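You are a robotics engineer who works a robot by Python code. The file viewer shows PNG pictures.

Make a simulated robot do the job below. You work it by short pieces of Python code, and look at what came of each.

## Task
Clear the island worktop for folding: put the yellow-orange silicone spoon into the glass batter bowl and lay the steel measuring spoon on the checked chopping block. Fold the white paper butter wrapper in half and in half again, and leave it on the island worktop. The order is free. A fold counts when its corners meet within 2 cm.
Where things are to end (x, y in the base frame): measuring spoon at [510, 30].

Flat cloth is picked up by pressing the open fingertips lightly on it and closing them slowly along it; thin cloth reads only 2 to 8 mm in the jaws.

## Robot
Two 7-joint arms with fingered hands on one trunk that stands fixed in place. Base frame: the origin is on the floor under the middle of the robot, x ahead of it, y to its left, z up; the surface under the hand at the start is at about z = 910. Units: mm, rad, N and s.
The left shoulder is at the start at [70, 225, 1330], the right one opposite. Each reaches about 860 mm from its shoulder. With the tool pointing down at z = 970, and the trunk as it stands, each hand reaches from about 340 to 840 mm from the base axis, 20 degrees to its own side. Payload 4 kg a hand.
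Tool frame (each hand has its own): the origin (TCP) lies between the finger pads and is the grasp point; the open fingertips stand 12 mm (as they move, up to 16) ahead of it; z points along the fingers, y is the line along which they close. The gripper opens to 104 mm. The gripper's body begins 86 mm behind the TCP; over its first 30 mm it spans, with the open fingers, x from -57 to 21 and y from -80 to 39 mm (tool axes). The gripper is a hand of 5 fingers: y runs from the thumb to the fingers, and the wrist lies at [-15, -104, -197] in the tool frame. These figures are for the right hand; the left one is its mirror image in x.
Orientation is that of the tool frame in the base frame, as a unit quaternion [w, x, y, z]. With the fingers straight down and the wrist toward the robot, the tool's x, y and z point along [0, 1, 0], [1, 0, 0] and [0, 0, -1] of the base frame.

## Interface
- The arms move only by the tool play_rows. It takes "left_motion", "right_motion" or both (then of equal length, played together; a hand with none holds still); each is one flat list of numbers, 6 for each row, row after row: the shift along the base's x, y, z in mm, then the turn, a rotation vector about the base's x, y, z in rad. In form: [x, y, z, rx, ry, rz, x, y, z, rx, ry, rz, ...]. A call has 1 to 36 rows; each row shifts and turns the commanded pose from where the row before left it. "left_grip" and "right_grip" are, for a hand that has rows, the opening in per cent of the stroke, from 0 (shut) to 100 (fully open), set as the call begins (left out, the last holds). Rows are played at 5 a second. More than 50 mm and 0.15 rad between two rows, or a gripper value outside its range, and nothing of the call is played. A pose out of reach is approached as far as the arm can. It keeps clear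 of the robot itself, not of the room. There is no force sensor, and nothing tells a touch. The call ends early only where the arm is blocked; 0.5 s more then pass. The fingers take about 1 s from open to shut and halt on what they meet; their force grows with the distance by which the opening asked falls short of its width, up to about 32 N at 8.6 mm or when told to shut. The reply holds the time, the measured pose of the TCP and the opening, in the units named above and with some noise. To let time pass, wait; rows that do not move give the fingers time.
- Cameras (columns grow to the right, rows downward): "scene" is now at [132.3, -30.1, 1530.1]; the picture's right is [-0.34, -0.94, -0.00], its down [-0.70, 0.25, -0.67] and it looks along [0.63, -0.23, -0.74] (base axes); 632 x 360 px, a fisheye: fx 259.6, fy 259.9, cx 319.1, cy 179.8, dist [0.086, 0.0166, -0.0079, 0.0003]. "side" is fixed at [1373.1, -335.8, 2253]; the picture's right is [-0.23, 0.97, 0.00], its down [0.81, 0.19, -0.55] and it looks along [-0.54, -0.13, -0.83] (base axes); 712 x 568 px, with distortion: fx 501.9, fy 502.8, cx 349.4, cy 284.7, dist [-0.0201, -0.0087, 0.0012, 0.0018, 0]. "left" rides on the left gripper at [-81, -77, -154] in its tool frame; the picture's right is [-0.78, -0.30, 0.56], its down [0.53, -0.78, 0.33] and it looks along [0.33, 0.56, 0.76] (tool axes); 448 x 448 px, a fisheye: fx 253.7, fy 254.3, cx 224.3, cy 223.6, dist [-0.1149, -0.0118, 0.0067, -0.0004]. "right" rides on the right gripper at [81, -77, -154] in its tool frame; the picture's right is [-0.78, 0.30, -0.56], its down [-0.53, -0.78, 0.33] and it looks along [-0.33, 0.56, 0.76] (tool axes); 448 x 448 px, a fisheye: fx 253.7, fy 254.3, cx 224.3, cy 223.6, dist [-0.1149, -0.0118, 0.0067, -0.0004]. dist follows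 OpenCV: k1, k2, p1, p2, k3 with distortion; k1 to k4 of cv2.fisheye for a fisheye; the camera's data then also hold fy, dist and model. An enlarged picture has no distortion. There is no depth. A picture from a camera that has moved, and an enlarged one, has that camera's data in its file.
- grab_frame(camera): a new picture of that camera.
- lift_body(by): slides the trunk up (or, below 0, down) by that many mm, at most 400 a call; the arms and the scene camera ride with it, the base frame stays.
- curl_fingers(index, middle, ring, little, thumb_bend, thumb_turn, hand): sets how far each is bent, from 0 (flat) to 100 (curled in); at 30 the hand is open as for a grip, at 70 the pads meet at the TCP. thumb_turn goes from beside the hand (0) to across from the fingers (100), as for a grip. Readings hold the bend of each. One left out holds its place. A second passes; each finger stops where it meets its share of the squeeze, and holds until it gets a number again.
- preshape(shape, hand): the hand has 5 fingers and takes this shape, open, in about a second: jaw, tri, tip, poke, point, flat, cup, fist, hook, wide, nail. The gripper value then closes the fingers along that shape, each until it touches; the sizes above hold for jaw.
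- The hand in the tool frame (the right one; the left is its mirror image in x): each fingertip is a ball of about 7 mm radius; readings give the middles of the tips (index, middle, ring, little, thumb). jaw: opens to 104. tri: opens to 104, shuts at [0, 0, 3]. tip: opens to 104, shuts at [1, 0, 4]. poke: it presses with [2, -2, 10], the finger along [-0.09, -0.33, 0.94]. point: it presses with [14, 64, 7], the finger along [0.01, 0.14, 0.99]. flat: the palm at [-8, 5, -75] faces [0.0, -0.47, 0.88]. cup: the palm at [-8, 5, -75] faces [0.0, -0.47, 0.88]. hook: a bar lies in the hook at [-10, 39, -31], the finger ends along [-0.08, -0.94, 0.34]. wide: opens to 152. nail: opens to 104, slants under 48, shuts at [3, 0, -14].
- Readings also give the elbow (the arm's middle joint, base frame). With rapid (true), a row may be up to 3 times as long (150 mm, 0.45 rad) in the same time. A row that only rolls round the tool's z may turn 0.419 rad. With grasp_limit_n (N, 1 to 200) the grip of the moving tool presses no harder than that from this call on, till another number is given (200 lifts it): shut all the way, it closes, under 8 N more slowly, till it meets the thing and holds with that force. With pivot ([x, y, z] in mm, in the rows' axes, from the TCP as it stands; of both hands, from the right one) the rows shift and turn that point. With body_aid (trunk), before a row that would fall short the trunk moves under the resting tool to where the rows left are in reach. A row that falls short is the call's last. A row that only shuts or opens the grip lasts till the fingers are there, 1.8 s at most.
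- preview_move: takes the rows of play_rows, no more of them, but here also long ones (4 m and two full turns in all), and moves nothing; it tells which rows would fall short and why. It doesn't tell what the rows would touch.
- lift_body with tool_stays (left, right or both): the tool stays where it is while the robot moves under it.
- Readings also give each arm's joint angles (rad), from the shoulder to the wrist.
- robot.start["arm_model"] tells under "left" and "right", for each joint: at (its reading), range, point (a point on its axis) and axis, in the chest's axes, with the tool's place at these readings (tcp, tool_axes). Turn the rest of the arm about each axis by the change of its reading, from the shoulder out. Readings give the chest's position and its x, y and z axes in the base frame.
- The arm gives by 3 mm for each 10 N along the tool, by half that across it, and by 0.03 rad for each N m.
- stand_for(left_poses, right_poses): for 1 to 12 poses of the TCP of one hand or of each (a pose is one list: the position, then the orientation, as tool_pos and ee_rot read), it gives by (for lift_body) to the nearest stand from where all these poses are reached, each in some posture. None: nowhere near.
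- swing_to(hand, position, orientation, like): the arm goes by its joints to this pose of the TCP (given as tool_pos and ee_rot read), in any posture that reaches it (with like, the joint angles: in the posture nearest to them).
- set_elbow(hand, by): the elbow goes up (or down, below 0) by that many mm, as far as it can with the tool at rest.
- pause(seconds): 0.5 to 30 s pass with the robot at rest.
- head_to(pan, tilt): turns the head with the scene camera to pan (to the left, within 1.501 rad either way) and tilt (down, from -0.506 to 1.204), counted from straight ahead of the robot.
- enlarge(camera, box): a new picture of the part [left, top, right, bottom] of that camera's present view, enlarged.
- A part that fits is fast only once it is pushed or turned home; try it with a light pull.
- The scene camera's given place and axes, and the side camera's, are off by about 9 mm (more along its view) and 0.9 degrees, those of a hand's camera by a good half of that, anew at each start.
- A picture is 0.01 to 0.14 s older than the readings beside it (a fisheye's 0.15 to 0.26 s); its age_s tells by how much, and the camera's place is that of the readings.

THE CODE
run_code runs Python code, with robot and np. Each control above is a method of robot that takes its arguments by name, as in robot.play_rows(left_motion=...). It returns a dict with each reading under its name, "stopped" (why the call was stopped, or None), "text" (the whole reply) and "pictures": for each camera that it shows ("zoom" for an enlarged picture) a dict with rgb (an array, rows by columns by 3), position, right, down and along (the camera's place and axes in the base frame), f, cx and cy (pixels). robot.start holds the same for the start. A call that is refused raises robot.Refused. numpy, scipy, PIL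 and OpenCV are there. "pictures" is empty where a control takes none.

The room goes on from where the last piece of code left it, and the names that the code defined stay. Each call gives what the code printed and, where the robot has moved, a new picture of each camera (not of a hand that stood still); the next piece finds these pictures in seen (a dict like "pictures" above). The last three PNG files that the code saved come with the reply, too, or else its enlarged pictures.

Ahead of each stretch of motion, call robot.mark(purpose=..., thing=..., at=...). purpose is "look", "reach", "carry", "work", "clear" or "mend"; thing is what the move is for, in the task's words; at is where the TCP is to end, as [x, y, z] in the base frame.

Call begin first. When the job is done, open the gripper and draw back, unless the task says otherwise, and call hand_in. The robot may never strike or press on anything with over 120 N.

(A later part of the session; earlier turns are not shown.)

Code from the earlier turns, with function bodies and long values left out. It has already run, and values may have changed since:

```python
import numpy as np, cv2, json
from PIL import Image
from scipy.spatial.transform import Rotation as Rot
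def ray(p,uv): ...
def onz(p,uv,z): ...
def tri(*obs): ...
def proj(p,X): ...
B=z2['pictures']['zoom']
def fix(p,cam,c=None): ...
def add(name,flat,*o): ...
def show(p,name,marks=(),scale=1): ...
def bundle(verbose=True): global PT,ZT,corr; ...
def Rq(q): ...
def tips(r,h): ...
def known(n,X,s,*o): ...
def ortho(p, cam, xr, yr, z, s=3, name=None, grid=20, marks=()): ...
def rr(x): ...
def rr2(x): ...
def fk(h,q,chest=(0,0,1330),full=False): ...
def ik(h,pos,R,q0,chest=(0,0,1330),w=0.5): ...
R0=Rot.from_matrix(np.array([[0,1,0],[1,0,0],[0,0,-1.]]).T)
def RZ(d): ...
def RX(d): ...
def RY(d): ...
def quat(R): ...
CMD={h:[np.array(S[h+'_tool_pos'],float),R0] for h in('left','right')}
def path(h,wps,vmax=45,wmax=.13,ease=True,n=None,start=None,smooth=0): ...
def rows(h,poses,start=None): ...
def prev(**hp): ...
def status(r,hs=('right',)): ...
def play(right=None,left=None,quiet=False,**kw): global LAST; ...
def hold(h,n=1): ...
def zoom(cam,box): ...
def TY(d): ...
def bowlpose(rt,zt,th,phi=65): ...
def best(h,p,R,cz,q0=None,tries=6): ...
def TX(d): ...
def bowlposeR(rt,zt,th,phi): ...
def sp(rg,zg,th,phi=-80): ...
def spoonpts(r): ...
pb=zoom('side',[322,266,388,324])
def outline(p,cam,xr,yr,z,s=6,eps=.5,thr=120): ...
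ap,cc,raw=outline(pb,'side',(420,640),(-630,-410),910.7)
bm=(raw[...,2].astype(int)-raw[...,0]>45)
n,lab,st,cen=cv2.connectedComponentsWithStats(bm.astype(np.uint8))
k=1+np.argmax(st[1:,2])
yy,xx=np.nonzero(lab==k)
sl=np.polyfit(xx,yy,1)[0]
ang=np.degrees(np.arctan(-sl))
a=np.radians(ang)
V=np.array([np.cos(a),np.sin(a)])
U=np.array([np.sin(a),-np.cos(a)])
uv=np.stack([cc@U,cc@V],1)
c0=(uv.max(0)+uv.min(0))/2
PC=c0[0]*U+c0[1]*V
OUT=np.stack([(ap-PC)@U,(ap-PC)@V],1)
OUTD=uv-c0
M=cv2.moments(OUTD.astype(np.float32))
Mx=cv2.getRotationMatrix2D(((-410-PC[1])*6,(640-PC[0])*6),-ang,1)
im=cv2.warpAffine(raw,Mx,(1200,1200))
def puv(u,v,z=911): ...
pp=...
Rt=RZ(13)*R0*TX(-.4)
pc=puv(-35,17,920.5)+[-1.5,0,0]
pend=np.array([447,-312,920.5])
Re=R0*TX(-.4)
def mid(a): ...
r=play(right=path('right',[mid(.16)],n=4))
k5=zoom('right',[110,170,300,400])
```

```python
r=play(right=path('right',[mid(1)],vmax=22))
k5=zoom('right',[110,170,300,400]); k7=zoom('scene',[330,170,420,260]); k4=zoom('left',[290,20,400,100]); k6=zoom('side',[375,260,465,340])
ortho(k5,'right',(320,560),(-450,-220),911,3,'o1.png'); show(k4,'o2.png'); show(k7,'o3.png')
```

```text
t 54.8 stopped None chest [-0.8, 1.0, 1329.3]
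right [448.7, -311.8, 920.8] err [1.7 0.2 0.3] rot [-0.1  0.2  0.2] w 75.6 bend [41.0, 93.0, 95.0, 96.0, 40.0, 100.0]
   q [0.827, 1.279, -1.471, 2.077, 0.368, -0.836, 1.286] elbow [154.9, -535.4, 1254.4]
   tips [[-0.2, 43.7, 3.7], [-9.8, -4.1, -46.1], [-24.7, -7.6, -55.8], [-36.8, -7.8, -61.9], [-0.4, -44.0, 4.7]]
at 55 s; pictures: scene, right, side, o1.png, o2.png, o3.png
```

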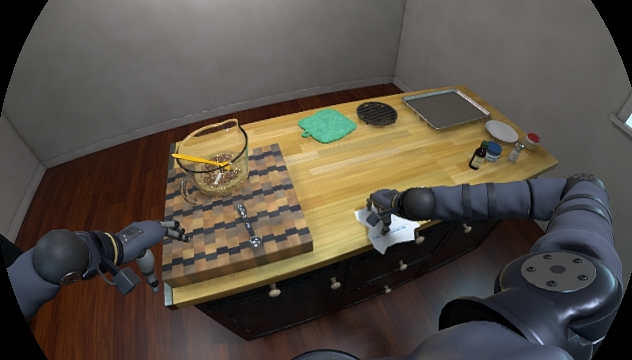

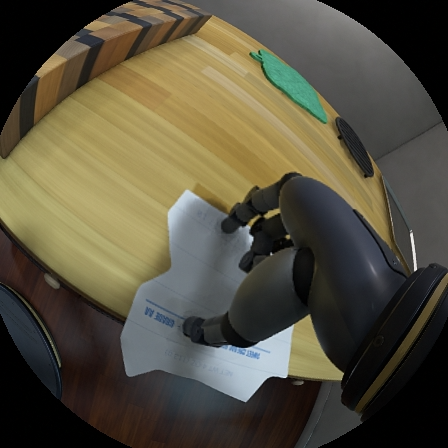

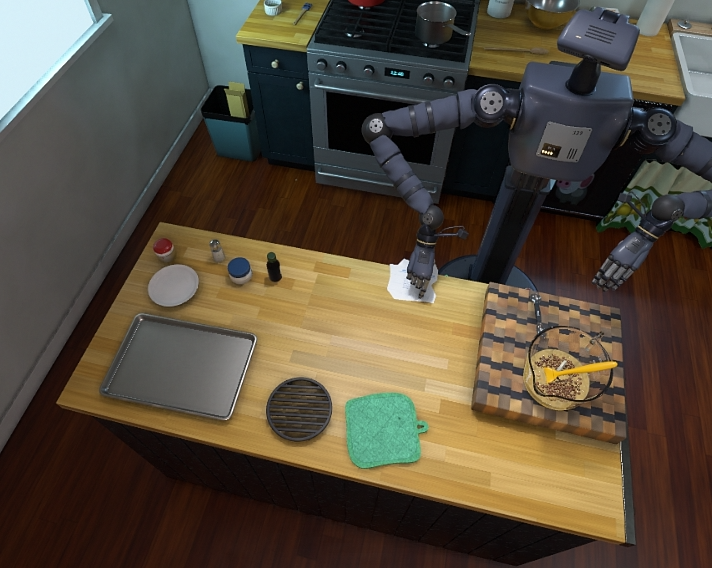

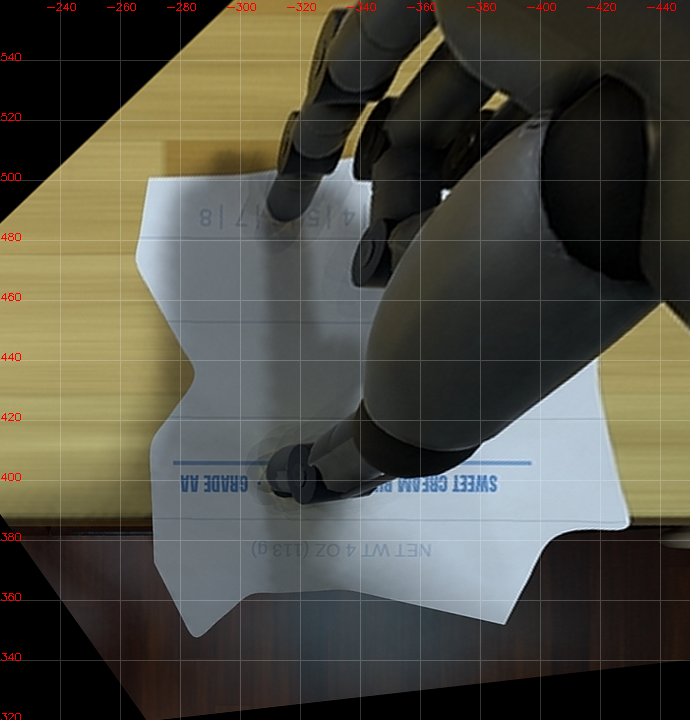

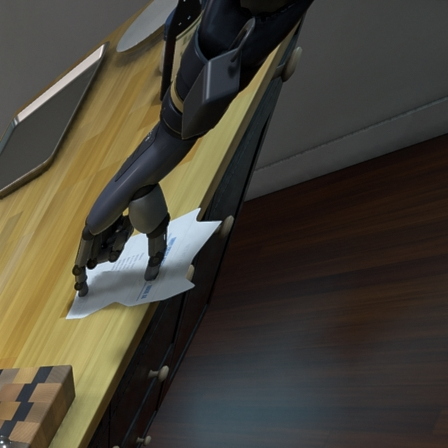

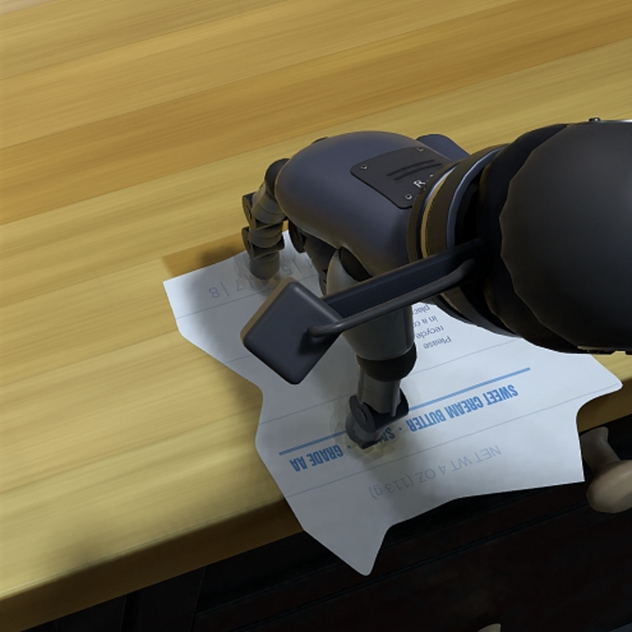

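```python
print('tip',tri((fix(k7,'scene'),(367,575)),(fix(k4,'left'),(194,286))),'C',tri((fix(k7,'scene'),(584,481)),(fix(k4,'left'),(222,221))),'A',tri((fix(k7,'scene'),(163,281)),(fix(k4,'left'),(66,318))))
robot.mark(purpose='reach',thing='white paper butter wrapper',at=[485,-180,925])
r=robot.curl_fingers(index=14,middle=10,ring=14,little=5,thumb_bend=10,thumb_turn=0,hand='left'); status(r,['left']); LAST=r
k7=zoom('scene',[80,190,220,320]); k4=zoom('left',[120,120,320,360])
```

```text
tip (array([ 350.9, -289.4,  903.6]), [1.1, 1.1]) C (array([ 355.5, -392.4,  906.1]), [0.8, 0.8]) A (array([ 504.9, -272.1,  906.9]), [0.4, 0.4])
t 56.0 stopped None chest [-0.7, 1.0, 1329.3]
left [399.9, 189.6, 1089.6] err [-0.1 -0.4 -0.4] rot [0.2 0.1 0.2] w 145.0 bend [15.0, 10.0, 14.0, 8.0, 12.0, 57.0]
   q [1.031, 1.267, -1.159, 2.438, 1.04, -1.073, 0.607] elbow [175.6, 534.5, 1274.9]
   tips [[-9.5, 78.6, -7.9], [11.1, 92.0, -8.4], [30.8, 80.7, -10.1], [50.4, 71.2, -30.4], [-60.9, -72.1, -20.6]]
at 56 s; pictures: scene, right, left, side, 150_zoom.png, 151_zoom.png
```

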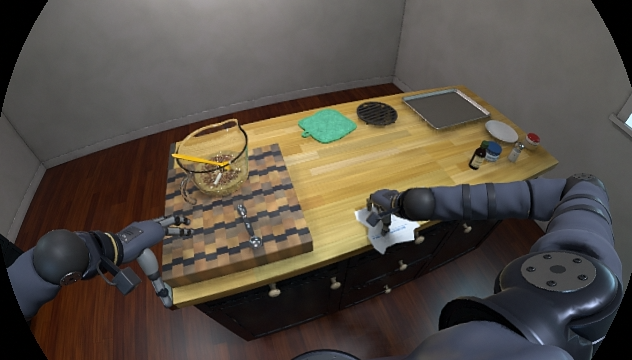

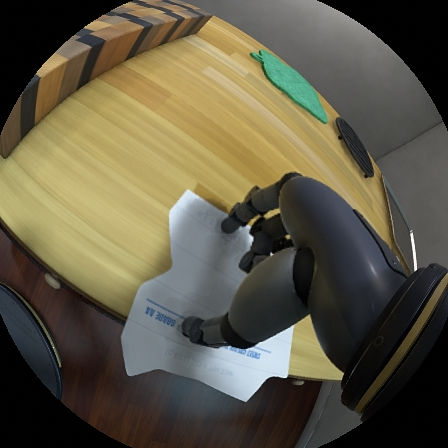

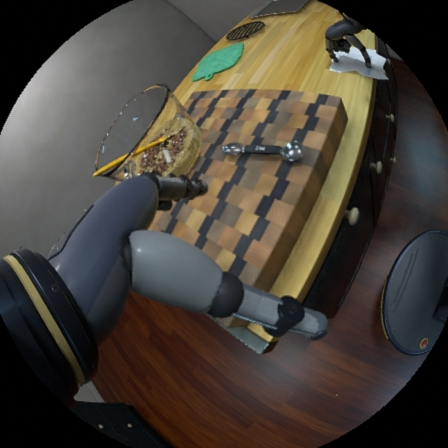

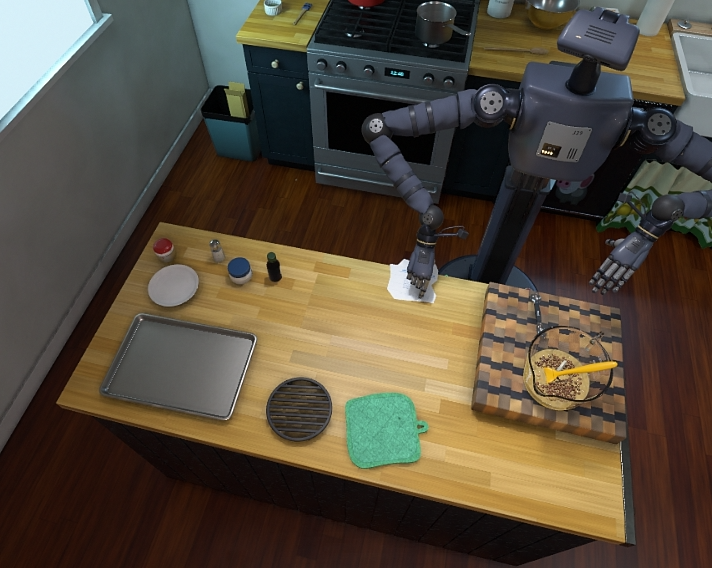

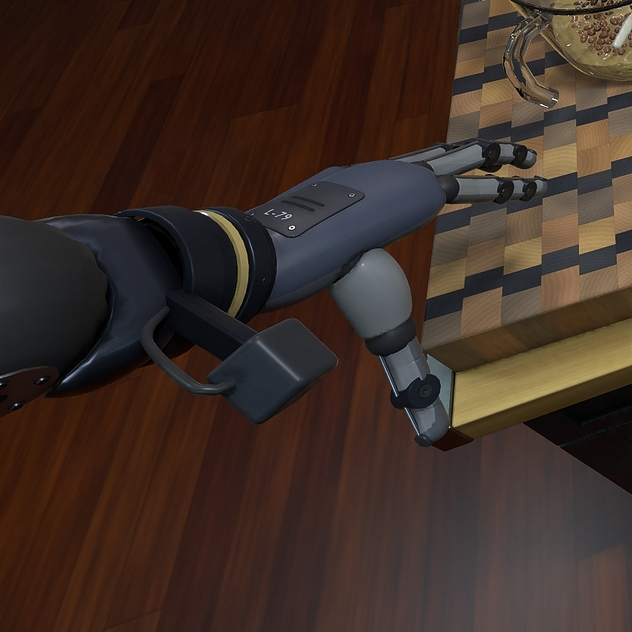

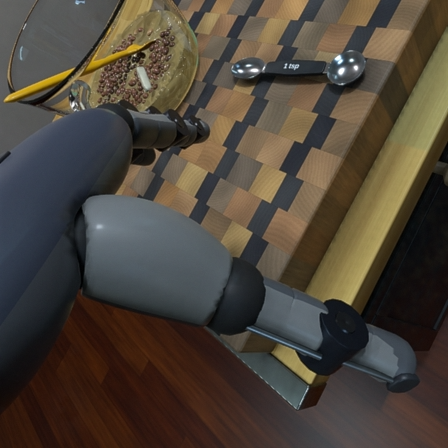

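```python
def RP(pit,yaw=0,roll=0): return RZ(yaw)*RX(roll)*RY(-pit)*R0
RL=RZ(-80)*R0
LI=np.array([-9.5,78.6,-7.9])
def lpin(x,y,z,R=None):
    R=RL if R is None else R
    return np.array([x,y,z])-R.apply(LI),R
p0,Rr0=CMD['right']
pr=path('right',[((444,-314,948),RP(3)),((400,-325,975),RP(30)),((338,-335,948),RP(58)),((342,-335,914),RP(65))],smooth=.7,wmax=.11)
pl=path('left',[((425,-60,1050),RZ(-65)*R0),((452,-165,1010),RZ(-77)*R0),lpin(471,-280,936)],smooth=1,n=len(pr)+1)
pr=pr+[pr[-1]]
print(len(pr)); r=prev(right=pr,left=pl)
ql=LAST['left_joint angles']; qr=LAST['right_joint angles']
for (p,R),(p2,R2) in zip(pl,pr):
    ql,e=ik('left',p,R,ql); qr,e2=ik('right',p2,R2,qr)
    print(p,np.round(ql,2).tolist(),round(e,1),'|',p2,np.round(qr,2).tolist(),fk('right',qr,full=True)[2][3],round(e2,1))
```

```text
13
every row is in reach
left fingertips at the last pose, as now bent (base frame): [[472.0, -280.0, 936.0], [493.0, -290.0, 936.0], [510.0, -275.0, 938.0], [529.0, -262.0, 959.0], [393.0, -141.0, 949.0]]
right fingertips at the last pose, as now bent (base frame): [[365.0, -335.0, 952.0], [299.0, -345.0, 930.0], [289.0, -361.0, 932.0], [283.0, -373.0, 933.0], [327.0, -336.0, 873.0]]
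[ 402.1  168.7 1086.6] [1.03, 1.19, -1.18, 2.42, 1.01, -1.1, 0.61] 0.0 | [ 443.8 -313.7  940.1] [0.82, 1.32, -1.46, 2.14, 0.32, -0.85, 1.33] [ 144.4 -540.  1263.9] 0.0
[ 406.   130.  1080.4] [1.05, 1.04, -1.21, 2.38, 0.98, -1.14, 0.6] 0.0 | [ 434.8 -316.3  953.7] [0.76, 1.39, -1.46, 2.21, 0.1, -0.83, 1.48] [ 126.6 -545.6 1273.9] 0.0
[ 409.9   91.4 1074.2] [1.07, 0.91, -1.24, 2.33, 0.96, -1.17, 0.58] 0.0 | [ 424.7 -318.8  959.8] [0.69, 1.43, -1.47, 2.26, -0.16, -0.83, 1.67] [ 113.  -548.8 1280.6] 0.0
[ 413.7   52.7 1068. ] [1.08, 0.78, -1.27, 2.26, 0.94, -1.18, 0.55] 0.0 | [ 414.7 -321.3  966. ] [0.62, 1.46, -1.5, 2.29, -0.43, -0.87, 1.85] [ 103.1 -550.7 1285.7] 0.0
[ 417.6   14.  1061.8] [1.1, 0.65, -1.31, 2.18, 0.94, -1.18, 0.5] 0.0 | [ 404.5 -323.8  971.7] [0.55, 1.48, -1.54, 2.3, -0.68, -0.94, 2.01] [  96.5 -551.7 1288.1] 0.0
[ 421.6  -24.6 1055.5] [1.11, 0.54, -1.33, 2.09, 0.95, -1.16, 0.44] 0.0 | [ 392.6 -326.2  971.6] [0.49, 1.47, -1.59, 2.28, -0.92, -1.05, 2.15] [  94.1 -551.2 1283.5] 0.0
[ 427.3  -62.3 1046.7] [1.12, 0.42, -1.36, 1.97, 0.98, -1.13, 0.37] 0.0 | [ 379.1 -328.4  965.9] [0.42, 1.44, -1.64, 2.22, -1.12, -1.17, 2.26] [  94.7 -549.1 1270.9] 0.0
[ 435.   -98.9 1035.1] [1.12, 0.31, -1.38, 1.84, 1.0, -1.09, 0.28] 0.0 | [ 365.4 -330.6  960. ] [0.36, 1.39, -1.68, 2.15, -1.29, -1.31, 2.34] [  95.8 -545.6 1254.3] 0.0
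[ 444.1 -134.  1020.8] [1.12, 0.21, -1.41, 1.69, 1.04, -1.04, 0.16] 0.0 | [ 351.8 -332.8  954. ] [0.3, 1.33, -1.71, 2.06, -1.42, -1.45, 2.4] [  96.7 -540.3 1235.1] 0.0
[ 452.3 -162.3  999.1] [1.11, 0.12, -1.43, 1.54, 1.09, -0.99, 0.03] 0.0 | [ 341.5 -334.5  943.4] [0.26, 1.25, -1.72, 1.94, -1.52, -1.58, 2.45] [  98.3 -531.7 1210.4] 0.0
[ 459.4 -183.   969. ] [1.07, 0.04, -1.45, 1.4, 1.1, -0.93, -0.05] 0.0 | [ 340.8 -335.   924.5] [0.23, 1.15, -1.72, 1.8, -1.57, -1.67, 2.5] [ 102.  -518.6 1181.9] 0.0
[ 464.5 -195.5  940.6] [1.04, -0.01, -1.47, 1.28, 1.12, -0.88, -0.14] 0.0 | [ 342. -335.  914.] [0.22, 1.11, -1.71, 1.72, -1.58, -1.7, 2.53] [ 103.9 -510.9 1167.9] 0.0
[ 466.7 -200.9  928.1] [1.02, -0.04, -1.47, 1.22, 1.13, -0.85, -0.19] 0.0 | [ 342. -335.  914.] [0.22, 1.11, -1.71, 1.72, -1.58, -1.7, 2.53] [ 103.9 -510.9 1167.9] 0.0
at 56 s; pictures: scene, side
```

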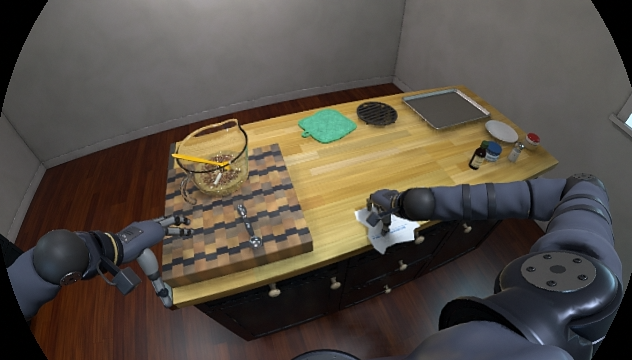

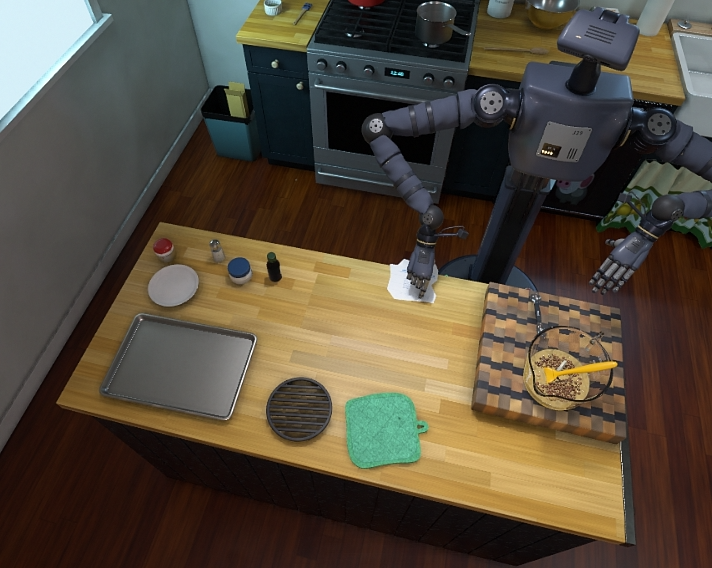

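```python
robot.mark(purpose='reach',thing='white paper butter wrapper',at=[373,-335,915])
r=play(right=pr,left=pl)
r=robot.preshape(shape='tip',hand='right'); LAST=r; status(r,['right','left'])
print(tips(r,'left'))
k5=zoom('right',[130,130,330,400]); k7=zoom('scene',[320,170,430,280]); k4=zoom('left',[110,120,270,280]); k6=zoom('side',[375,250,465,330])
ortho(k6,'side',(320,560),(-450,-220),911,3,'o1.png'); show(k4,'o2.png'); show(k7,'o3.png')
```

```text
t 59.1 stopped None chest [-0.8, -0.3, 1329.2]
right [342.1, -336.9, 914.3] err [ 0.1 -1.9  0.3] rot [ 0.  -0.2  0. ] w 74.7 bend [41.0, 93.0, 95.0, 96.0, 41.0, 100.0]
   q [0.209, 1.107, -1.691, 1.716, -1.593, -1.693, 2.531] elbow [100.3, -511.3, 1165.7]
   tips [[-0.2, 43.7, 3.7], [-9.8, -4.1, -46.1], [-24.7, -7.6, -55.8], [-36.8, -7.8, -61.9], [-0.6, -44.2, 3.4]]
left [465.7, -202.8, 927.4] err [-1.  -1.9 -0.7] rot [-0.1 -0.  -0.1] w 162.3 bend [13.0, 10.0, 14.0, 2.0, 3.0, 4.0]
   q [1.016, -0.042, -1.463, 1.216, 1.126, -0.857, -0.195] elbow [352.7, 192.2, 1160.7]
   tips [[-8.8, 81.2, -9.2], [11.1, 92.0, -8.4], [30.8, 80.7, -10.1], [52.3, 73.7, -33.5], [-107.5, -44.2, -87.5]]
t 60.0 stopped None chest [-0.5, -0.5, 1329.2]
right [342.4, -337.0, 914.2] err [ 0.4 -2.   0.2] rot [ 0.  -0.2  0. ] w 95.5 bend [32.0, 93.0, 95.0, 96.0, 31.0, 97.0]
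   q [0.209, 1.107, -1.691, 1.717, -1.592, -1.691, 2.531] elbow [100.3, -511.3, 1165.7]
   tips [[-0.2, 58.4, 2.0], [-9.8, -4.1, -46.1], [-24.7, -7.6, -55.8], [-36.8, -7.8, -61.9], [0.1, -59.1, 1.9]]
left [465.8, -202.6, 927.3] err [-0.9 -1.7 -0.8] rot [-0.1 -0.  -0. ] w 162.3 bend [13.0, 10.0, 14.0, 2.0, 3.0, 4.0]
   q [1.016, -0.04, -1.463, 1.22, 1.124, -0.857, -0.192] elbow [353.8, 193.1, 1157.3]
   tips [[-8.8, 81.2, -9.2], [11.1, 92.0, -8.4], [30.8, 80.7, -10.1], [52.3, 73.7, -33.5], [-107.5, -44.2, -87.5]]
[[ 471.2 -284.1  936.7]
 [ 492.7 -291.3  935.9]
 [ 510.1 -276.7  937.6]
 [ 530.1 -266.   960.9]
 [ 352.2 -177.5 1014.7]]
at 61 s; pictures: scene, right, left, side, o1.png, o2.png, o3.png
```

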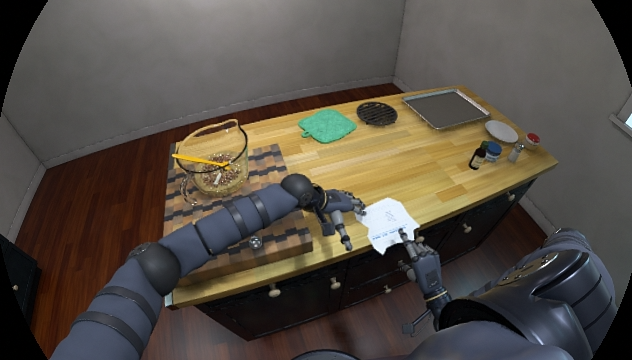

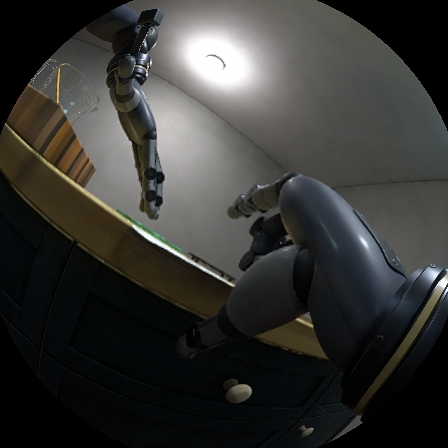

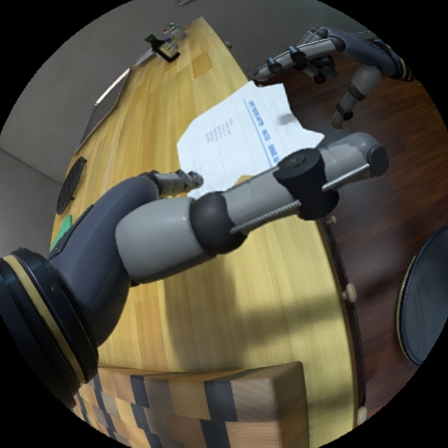

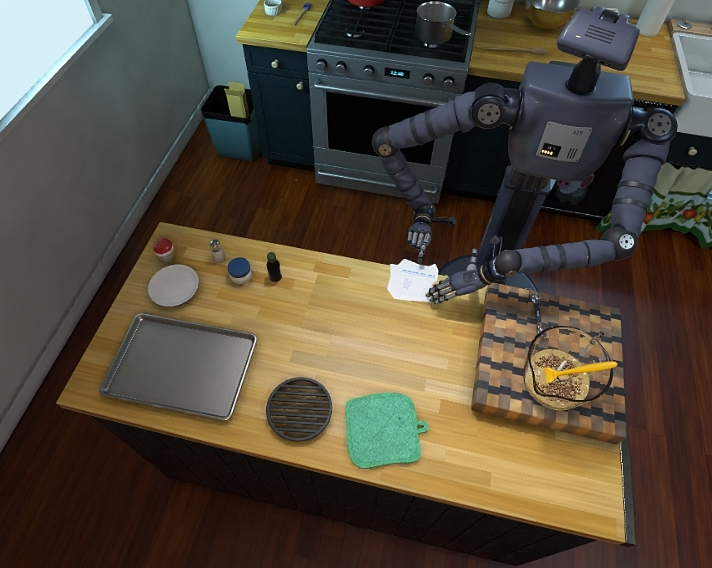

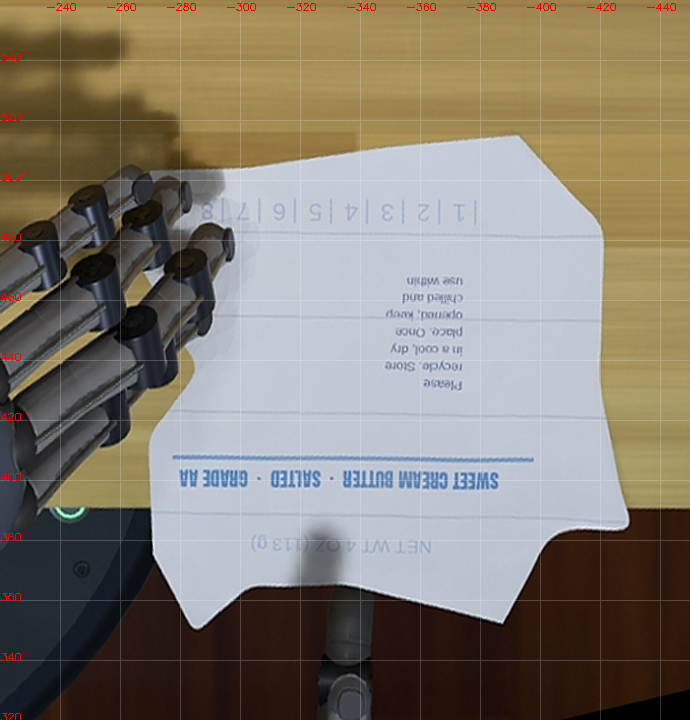

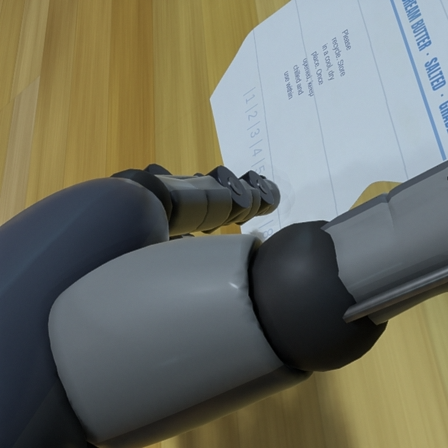

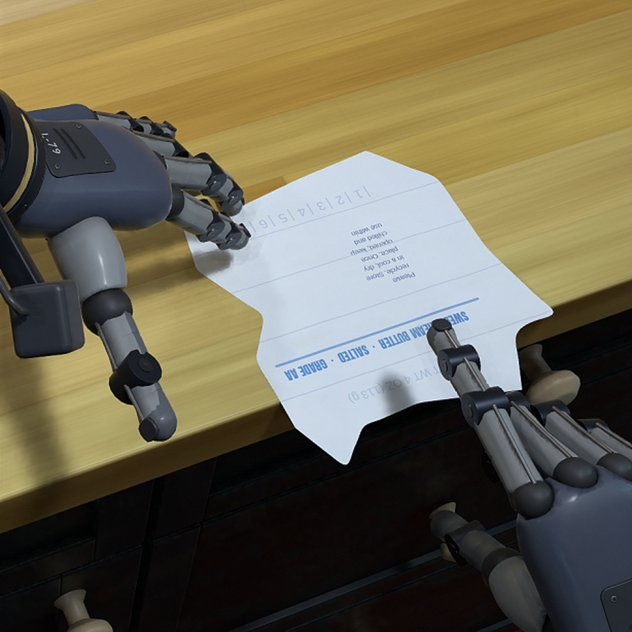

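```python
pl=path('left',[(CMD['left'][0]+[1,1,-19.8],RL)],n=5)
pr=path('right',[((374.3,-333.5,915.3),RP(65))],n=5)
r=play(right=pr,left=pl,right_grip=28)
print(tips(r,'left')[:3],tips(r,'right')[[0,4]])
k5=zoom('right',[130,190,290,350]); k4=zoom('left',[200,30,340,170]); k7=zoom('scene',[340,185,430,275])
```

```text
t 64.0 stopped None chest [-0.8, -0.3, 1329.2]
right [373.9, -334.4, 915.7] err [-0.4 -0.9  0.4] rot [ 0.  -0.2  0. ] w 33.4 bend [60.0, 93.0, 95.0, 96.0, 55.0, 100.0]
   q [0.257, 1.098, -1.656, 1.703, -1.559, -1.618, 2.538] elbow [111.1, -511.5, 1166.9]
   tips [[0.3, 19.9, 4.2], [-9.8, -4.1, -46.1], [-24.7, -7.6, -55.8], [-36.8, -7.8, -61.9], [0.5, -25.3, 2.9]]
left [469.1, -200.8, 909.3] err [ 1.4 -0.9  1. ] rot [-0.2 -0.  -0. ] w 162.3 bend [13.0, 10.0, 14.0, 2.0, 3.0, 4.0]
   q [0.986, -0.049, -1.47, 1.173, 1.126, -0.822, -0.234] elbow [345.7, 192.3, 1148.4]
   tips [[-8.8, 81.2, -9.2], [11.9, 93.2, -7.9], [30.8, 80.7, -10.1], [52.3, 73.7, -33.5], [-107.5, -44.2, -87.5]]
[[ 474.5 -282.3  918.8]
 [ 497.  -290.5  917.6]
 [ 513.4 -274.9  919.7]] [[ 386.1 -334.1  932. ]
 [ 365.9 -333.9  891.5]]
at 64 s; pictures: scene, right, left, side, 163_zoom.png, 164_zoom.png, 165_zoom.png
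```

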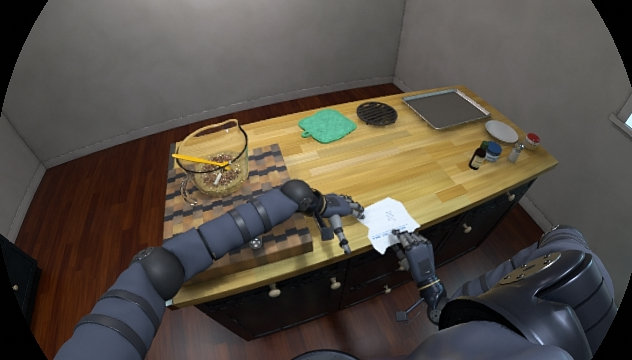

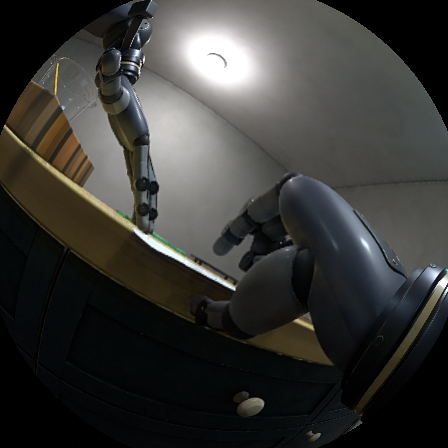

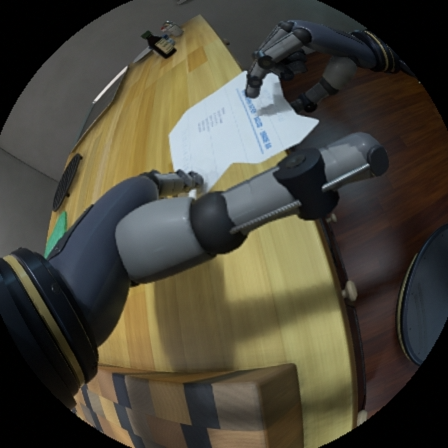

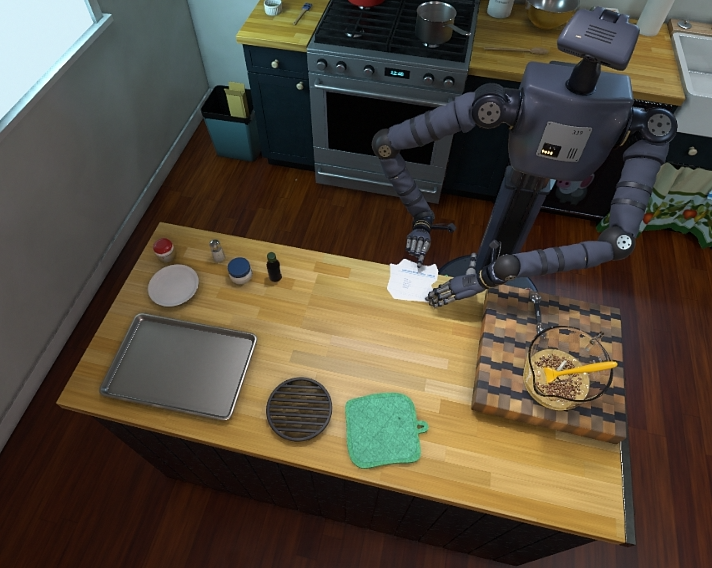

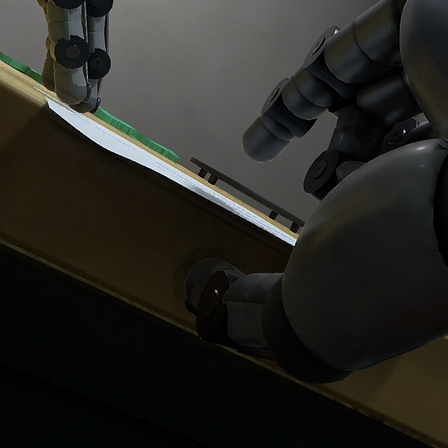

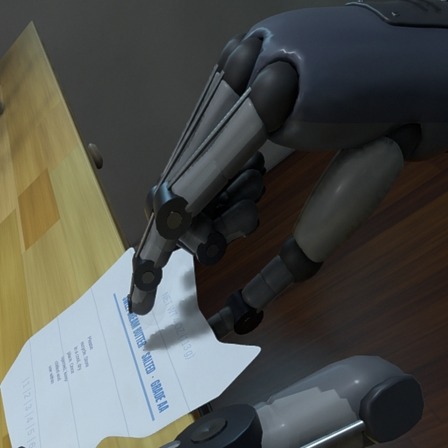

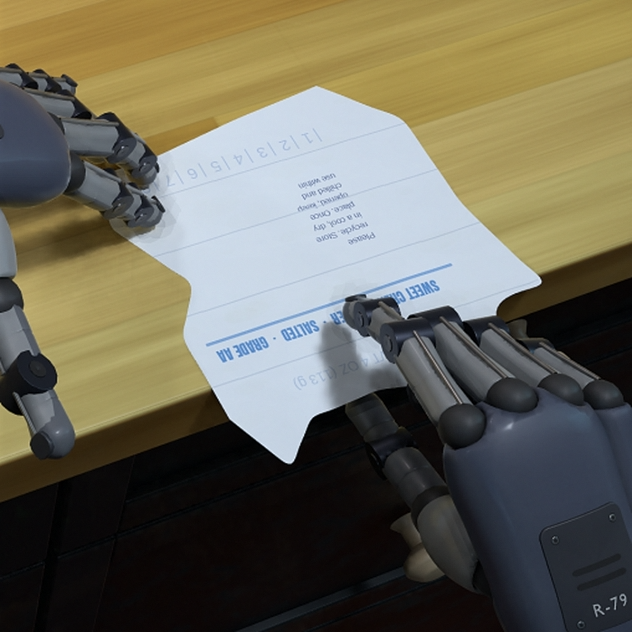

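```python
robot.mark(purpose='work',thing='white paper butter wrapper',at=[485,-332,928])
r=play(right=hold('right',4),left=[(CMD['left'][0]+[0,0,-1.5],RL)]*4,right_grip=0,grasp_limit_n=8)
print(tips(r,'left')[:3],tips(r,'right')[[0,4]])
k5=zoom('right',[130,190,290,350]); k4=zoom('left',[200,30,340,170]); k7=zoom('scene',[340,185,430,275])
```

```text
t 65.3 stopped None chest [-0.8, -0.2, 1329.2]
right [373.6, -334.3, 915.7] err [-0.7 -0.8  0.4] rot [ 0.  -0.2  0. ] w 0.1 bend [68.0, 93.0, 95.0, 96.0, 69.0, 100.0]
   q [0.255, 1.098, -1.656, 1.703, -1.559, -1.62, 2.536] elbow [111.1, -511.5, 1166.9]
   tips [[1.9, 5.1, 5.1], [-9.8, -4.1, -46.1], [-24.7, -7.6, -55.8], [-36.8, -7.8, -61.9], [-0.3, -10.3, 3.0]]
left [468.4, -201.7, 907.1] err [ 0.7 -1.8  0.3] rot [-0.3 -0.  -0. ] w 161.6 bend [13.0, 10.0, 14.0, 0.0, 5.0, 4.0]
   q [0.984, -0.049, -1.468, 1.171, 1.126, -0.819, -0.237] elbow [345.7, 192.3, 1148.4]
   tips [[-8.8, 81.2, -9.2], [11.1, 93.3, -8.9], [30.8, 80.7, -10.1], [51.8, 75.8, -36.2], [-108.0, -42.3, -88.8]]
[[ 473.8 -283.1  916.8]
 [ 495.5 -291.6  916.6]
 [ 512.7 -275.8  917.7]] [[ 380.4 -332.4  918.2]
 [ 372.  -334.6  905.1]]
at 66 s; pictures: scene, right, side, 168_zoom.png, 169_zoom.png, 170_zoom.png
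```

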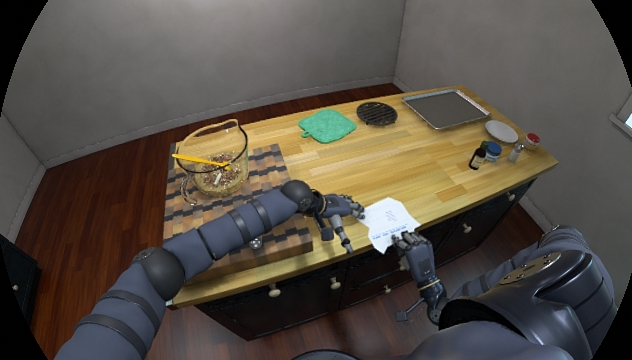

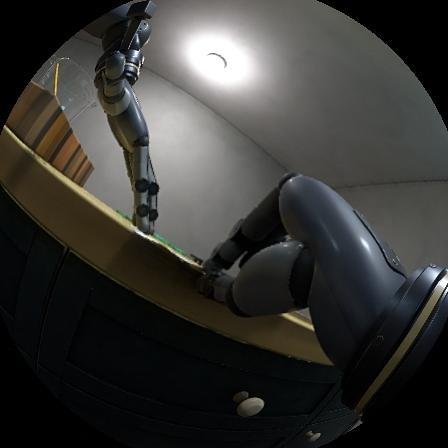

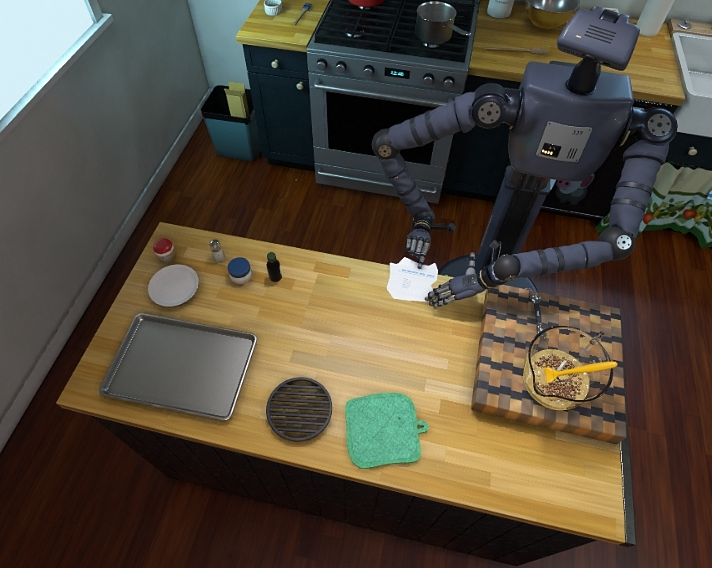

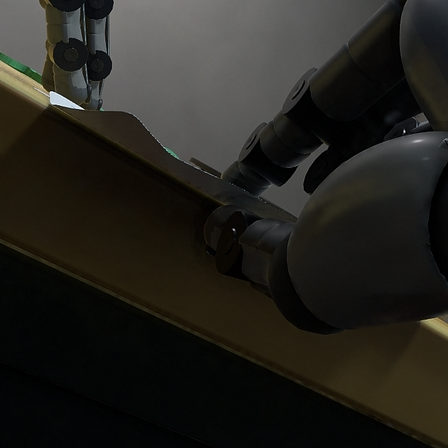

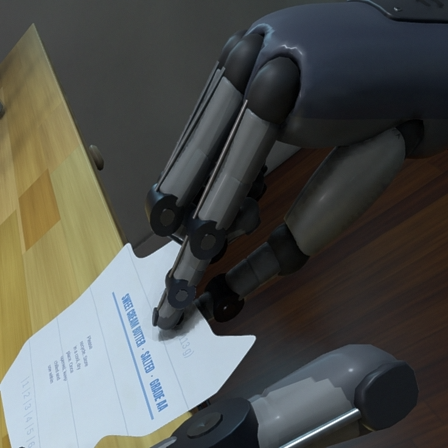

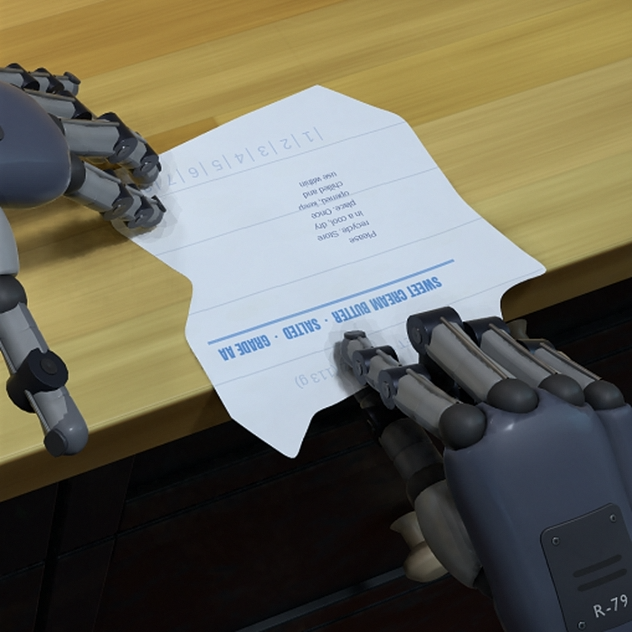

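```python
GP=np.array([0.8,-2.6,4.])
Rg=CMD['right'][1]; G0=CMD['right'][0]+Rg.apply(GP); print(G0)
ax=RZ(-2.6).apply([0,1,0]); nrm=RZ(-2.6).apply([1,0,0])
def fp(x,h,th):
    R=Rot.from_rotvec(ax*np.radians(th-25))*Rg
    g=G0+nrm*(x-376.2); g[2]=910.3+h
    return g-R.apply(GP),R
print(fp(484,18,130)[1].as_matrix().round(2).tolist())
pp=path('right',[fp(379,14,30),fp(390,36,60),fp(408,52,90),fp(432,60,120)],vmax=14,wmax=.11,smooth=.7)
pp2=path('right',[fp(460,50,130),fp(478,30,130),fp(484,18,130)],vmax=14,start=pp[-1])
print(len(pp)); r=prev(right=pp+pp2)
if 'every row is in reach' in r['text']:
    r=play(right=pp)
    k5=zoom('right',[100,170,300,400]); k4=zoom('left',[150,30,340,220]); k7=zoom('scene',[340,170,430,260])
```

```text
[ 376.8 -332.7  911.3]
[[0.06, 0.77, -0.64], [1.0, -0.02, 0.07], [0.04, -0.64, -0.77]]
17
every row is in reach
right fingertips at the last pose, as now bent (base frame): [[490.0, -337.0, 925.0], [520.0, -352.0, 972.0], [522.0, -367.0, 979.0], [524.0, -379.0, 984.0], [480.0, -340.0, 933.0]]
t 70.0 stopped None chest [-0.3, 0.5, 1329.3]
right [438.1, -335.8, 973.4] err [1.3 0.5 1. ] rot [0.3 0.1 0.3] w 0.1 bend [72.0, 100.0, 100.0, 100.0, 70.0, 100.0]
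   q [1.031, 1.203, -1.328, 1.833, 1.281, -1.244, 0.689] elbow [189.1, -523.9, 1264.1]
   tips [[6.2, -6.0, 0.9], [-8.1, -1.6, -58.9], [-25.5, -4.8, -64.7], [-37.0, -4.6, -70.2], [-6.8, -0.5, 1.2]]
at 70 s; pictures: scene, right, side, 174_zoom.png, 175_zoom.png, 176_zoom.png
```

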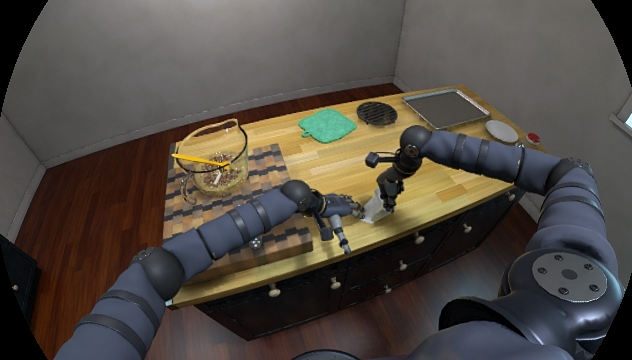

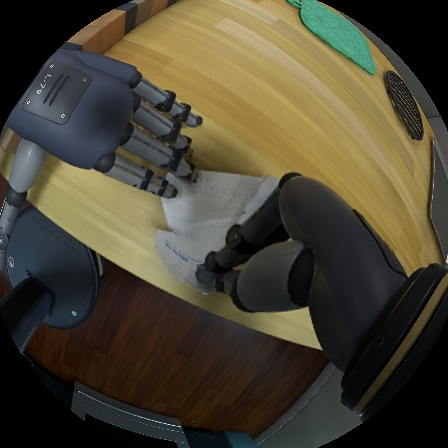

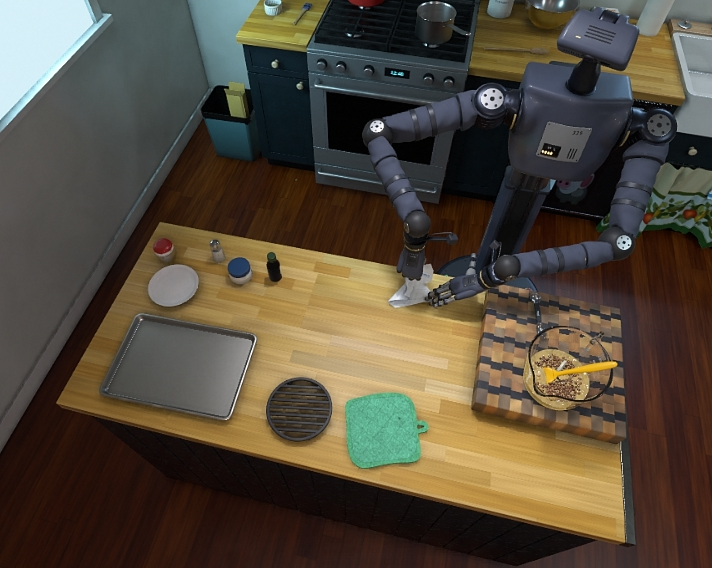

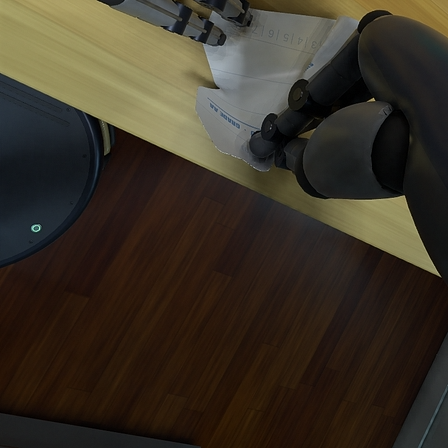

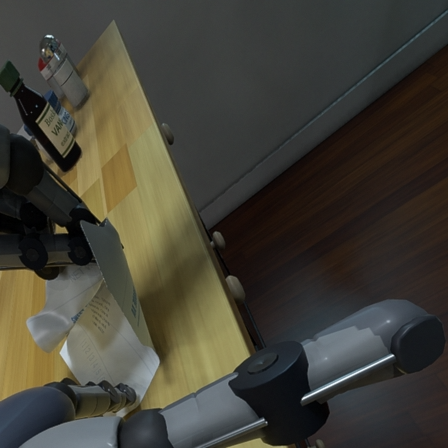

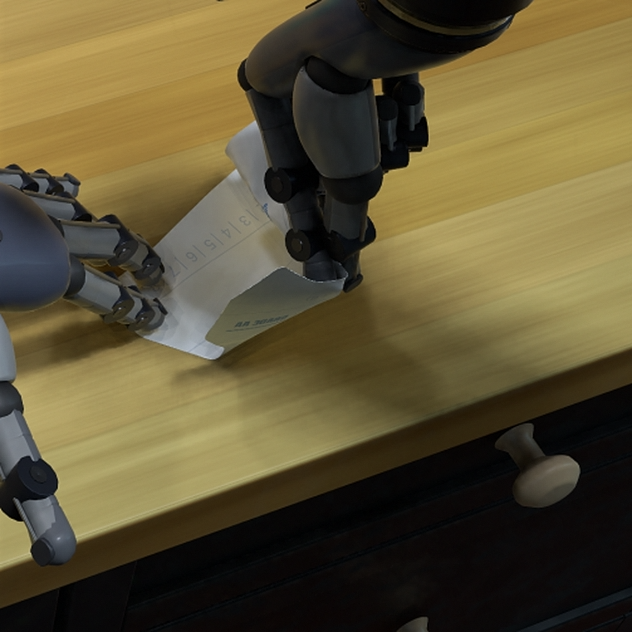

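```python
k6=zoom('side',[380,255,445,320]); k4=zoom('left',[150,90,270,210]); k5=zoom('right',[140,150,300,310])
```

```text
at 70 s; pictures: 178_zoom.png, 179_zoom.png, 180_zoom.png
```

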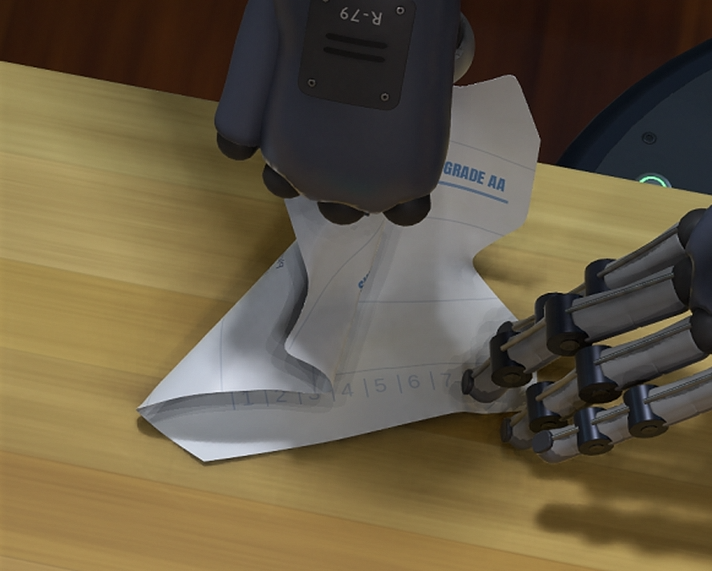

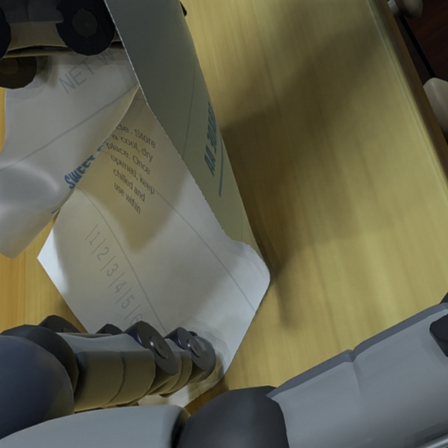

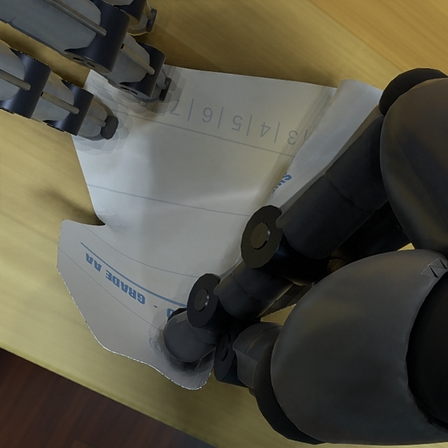

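```python
robot.mark(purpose='mend',thing='white paper butter wrapper',at=[float(v) for v in fp(420,56,108)[0]])
r=play(right=path('right',[fp(420,56,108)],n=4),right_grip=4,grasp_limit_n=3)
k6=zoom('side',[380,255,445,320]); k4=zoom('left',[150,60,300,210]); k5=zoom('right',[140,150,300,310])
```

```text
t 71.4 stopped None chest [0.0, 0.5, 1329.3]
right [425.4, -335.3, 969.6] err [1.2 0.5 0.3] rot [0.3 0.2 0. ] w 6.7 bend [69.0, 94.0, 96.0, 98.0, 67.0, 100.0]
   q [0.948, 1.333, -1.337, 2.03, 1.054, -1.042, 0.853] elbow [151.9, -542.9, 1276.3]
   tips [[0.8, 8.7, 3.0], [-8.8, -3.9, -49.1], [-25.0, -6.7, -57.5], [-36.2, -8.1, -64.0], [1.0, -7.0, 2.1]]
at 72 s; pictures: scene, right, side, 182_zoom.png, 183_zoom.png, 184_zoom.png
```

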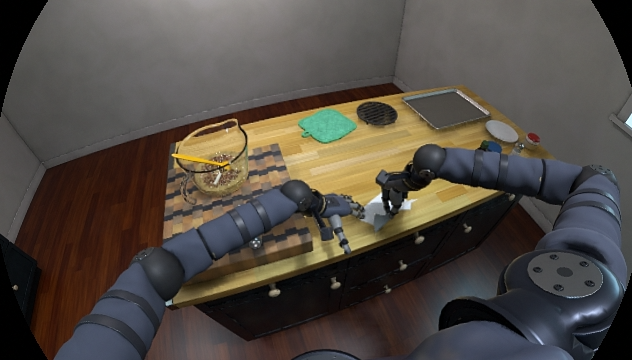

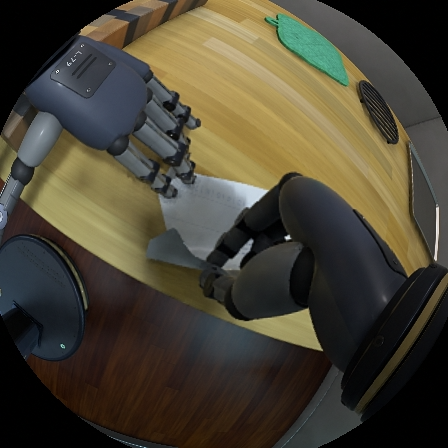

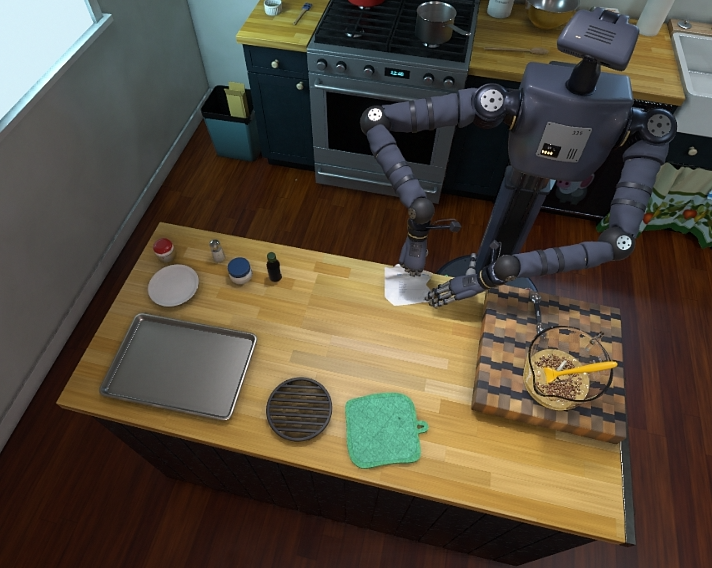

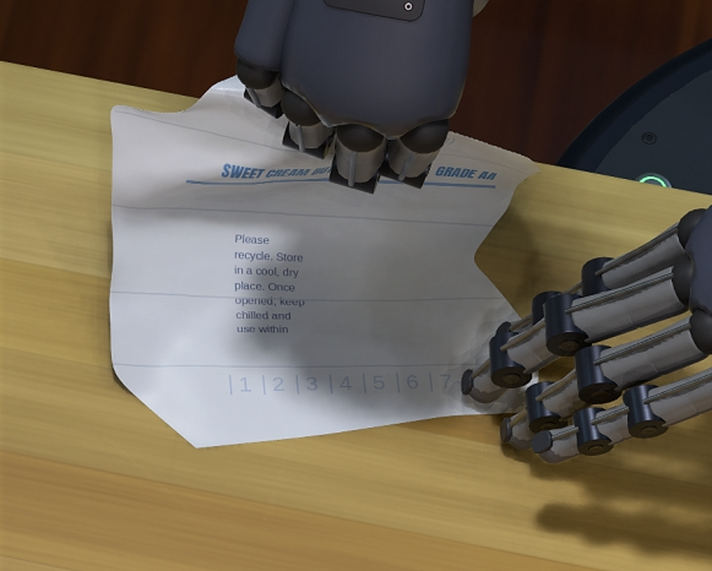

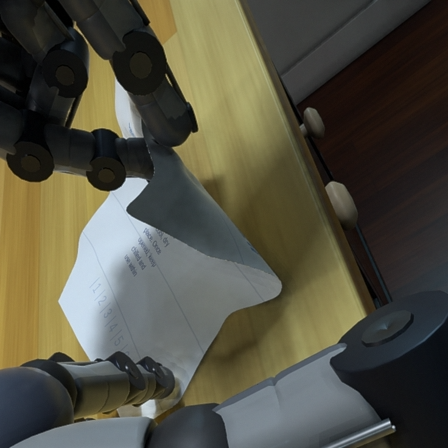

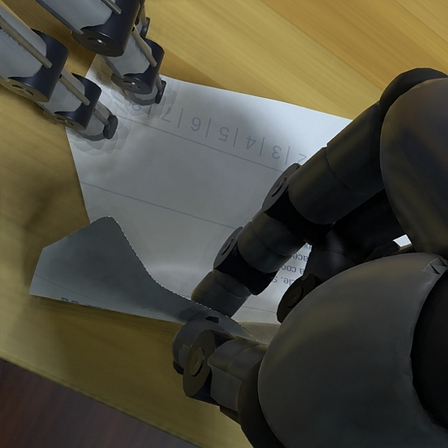

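```python
g=robot.enlarge(camera='left',box=[185,85,245,145]); print([k for k in g.keys()]); print(g['text'][:900])
k4=g['pictures']['zoom']
k5=zoom('right',[185,245,245,305]); k7=zoom('scene',[365,180,420,235])
```

```text
['stopped', 'text', '5.48 times; it has an f, cx and cy of its own', 'pictures']
5.48 times; it has an f, cx and cy of its own
at 72 s; pictures: 186_zoom.png, 187_zoom.png, 188_zoom.png
```

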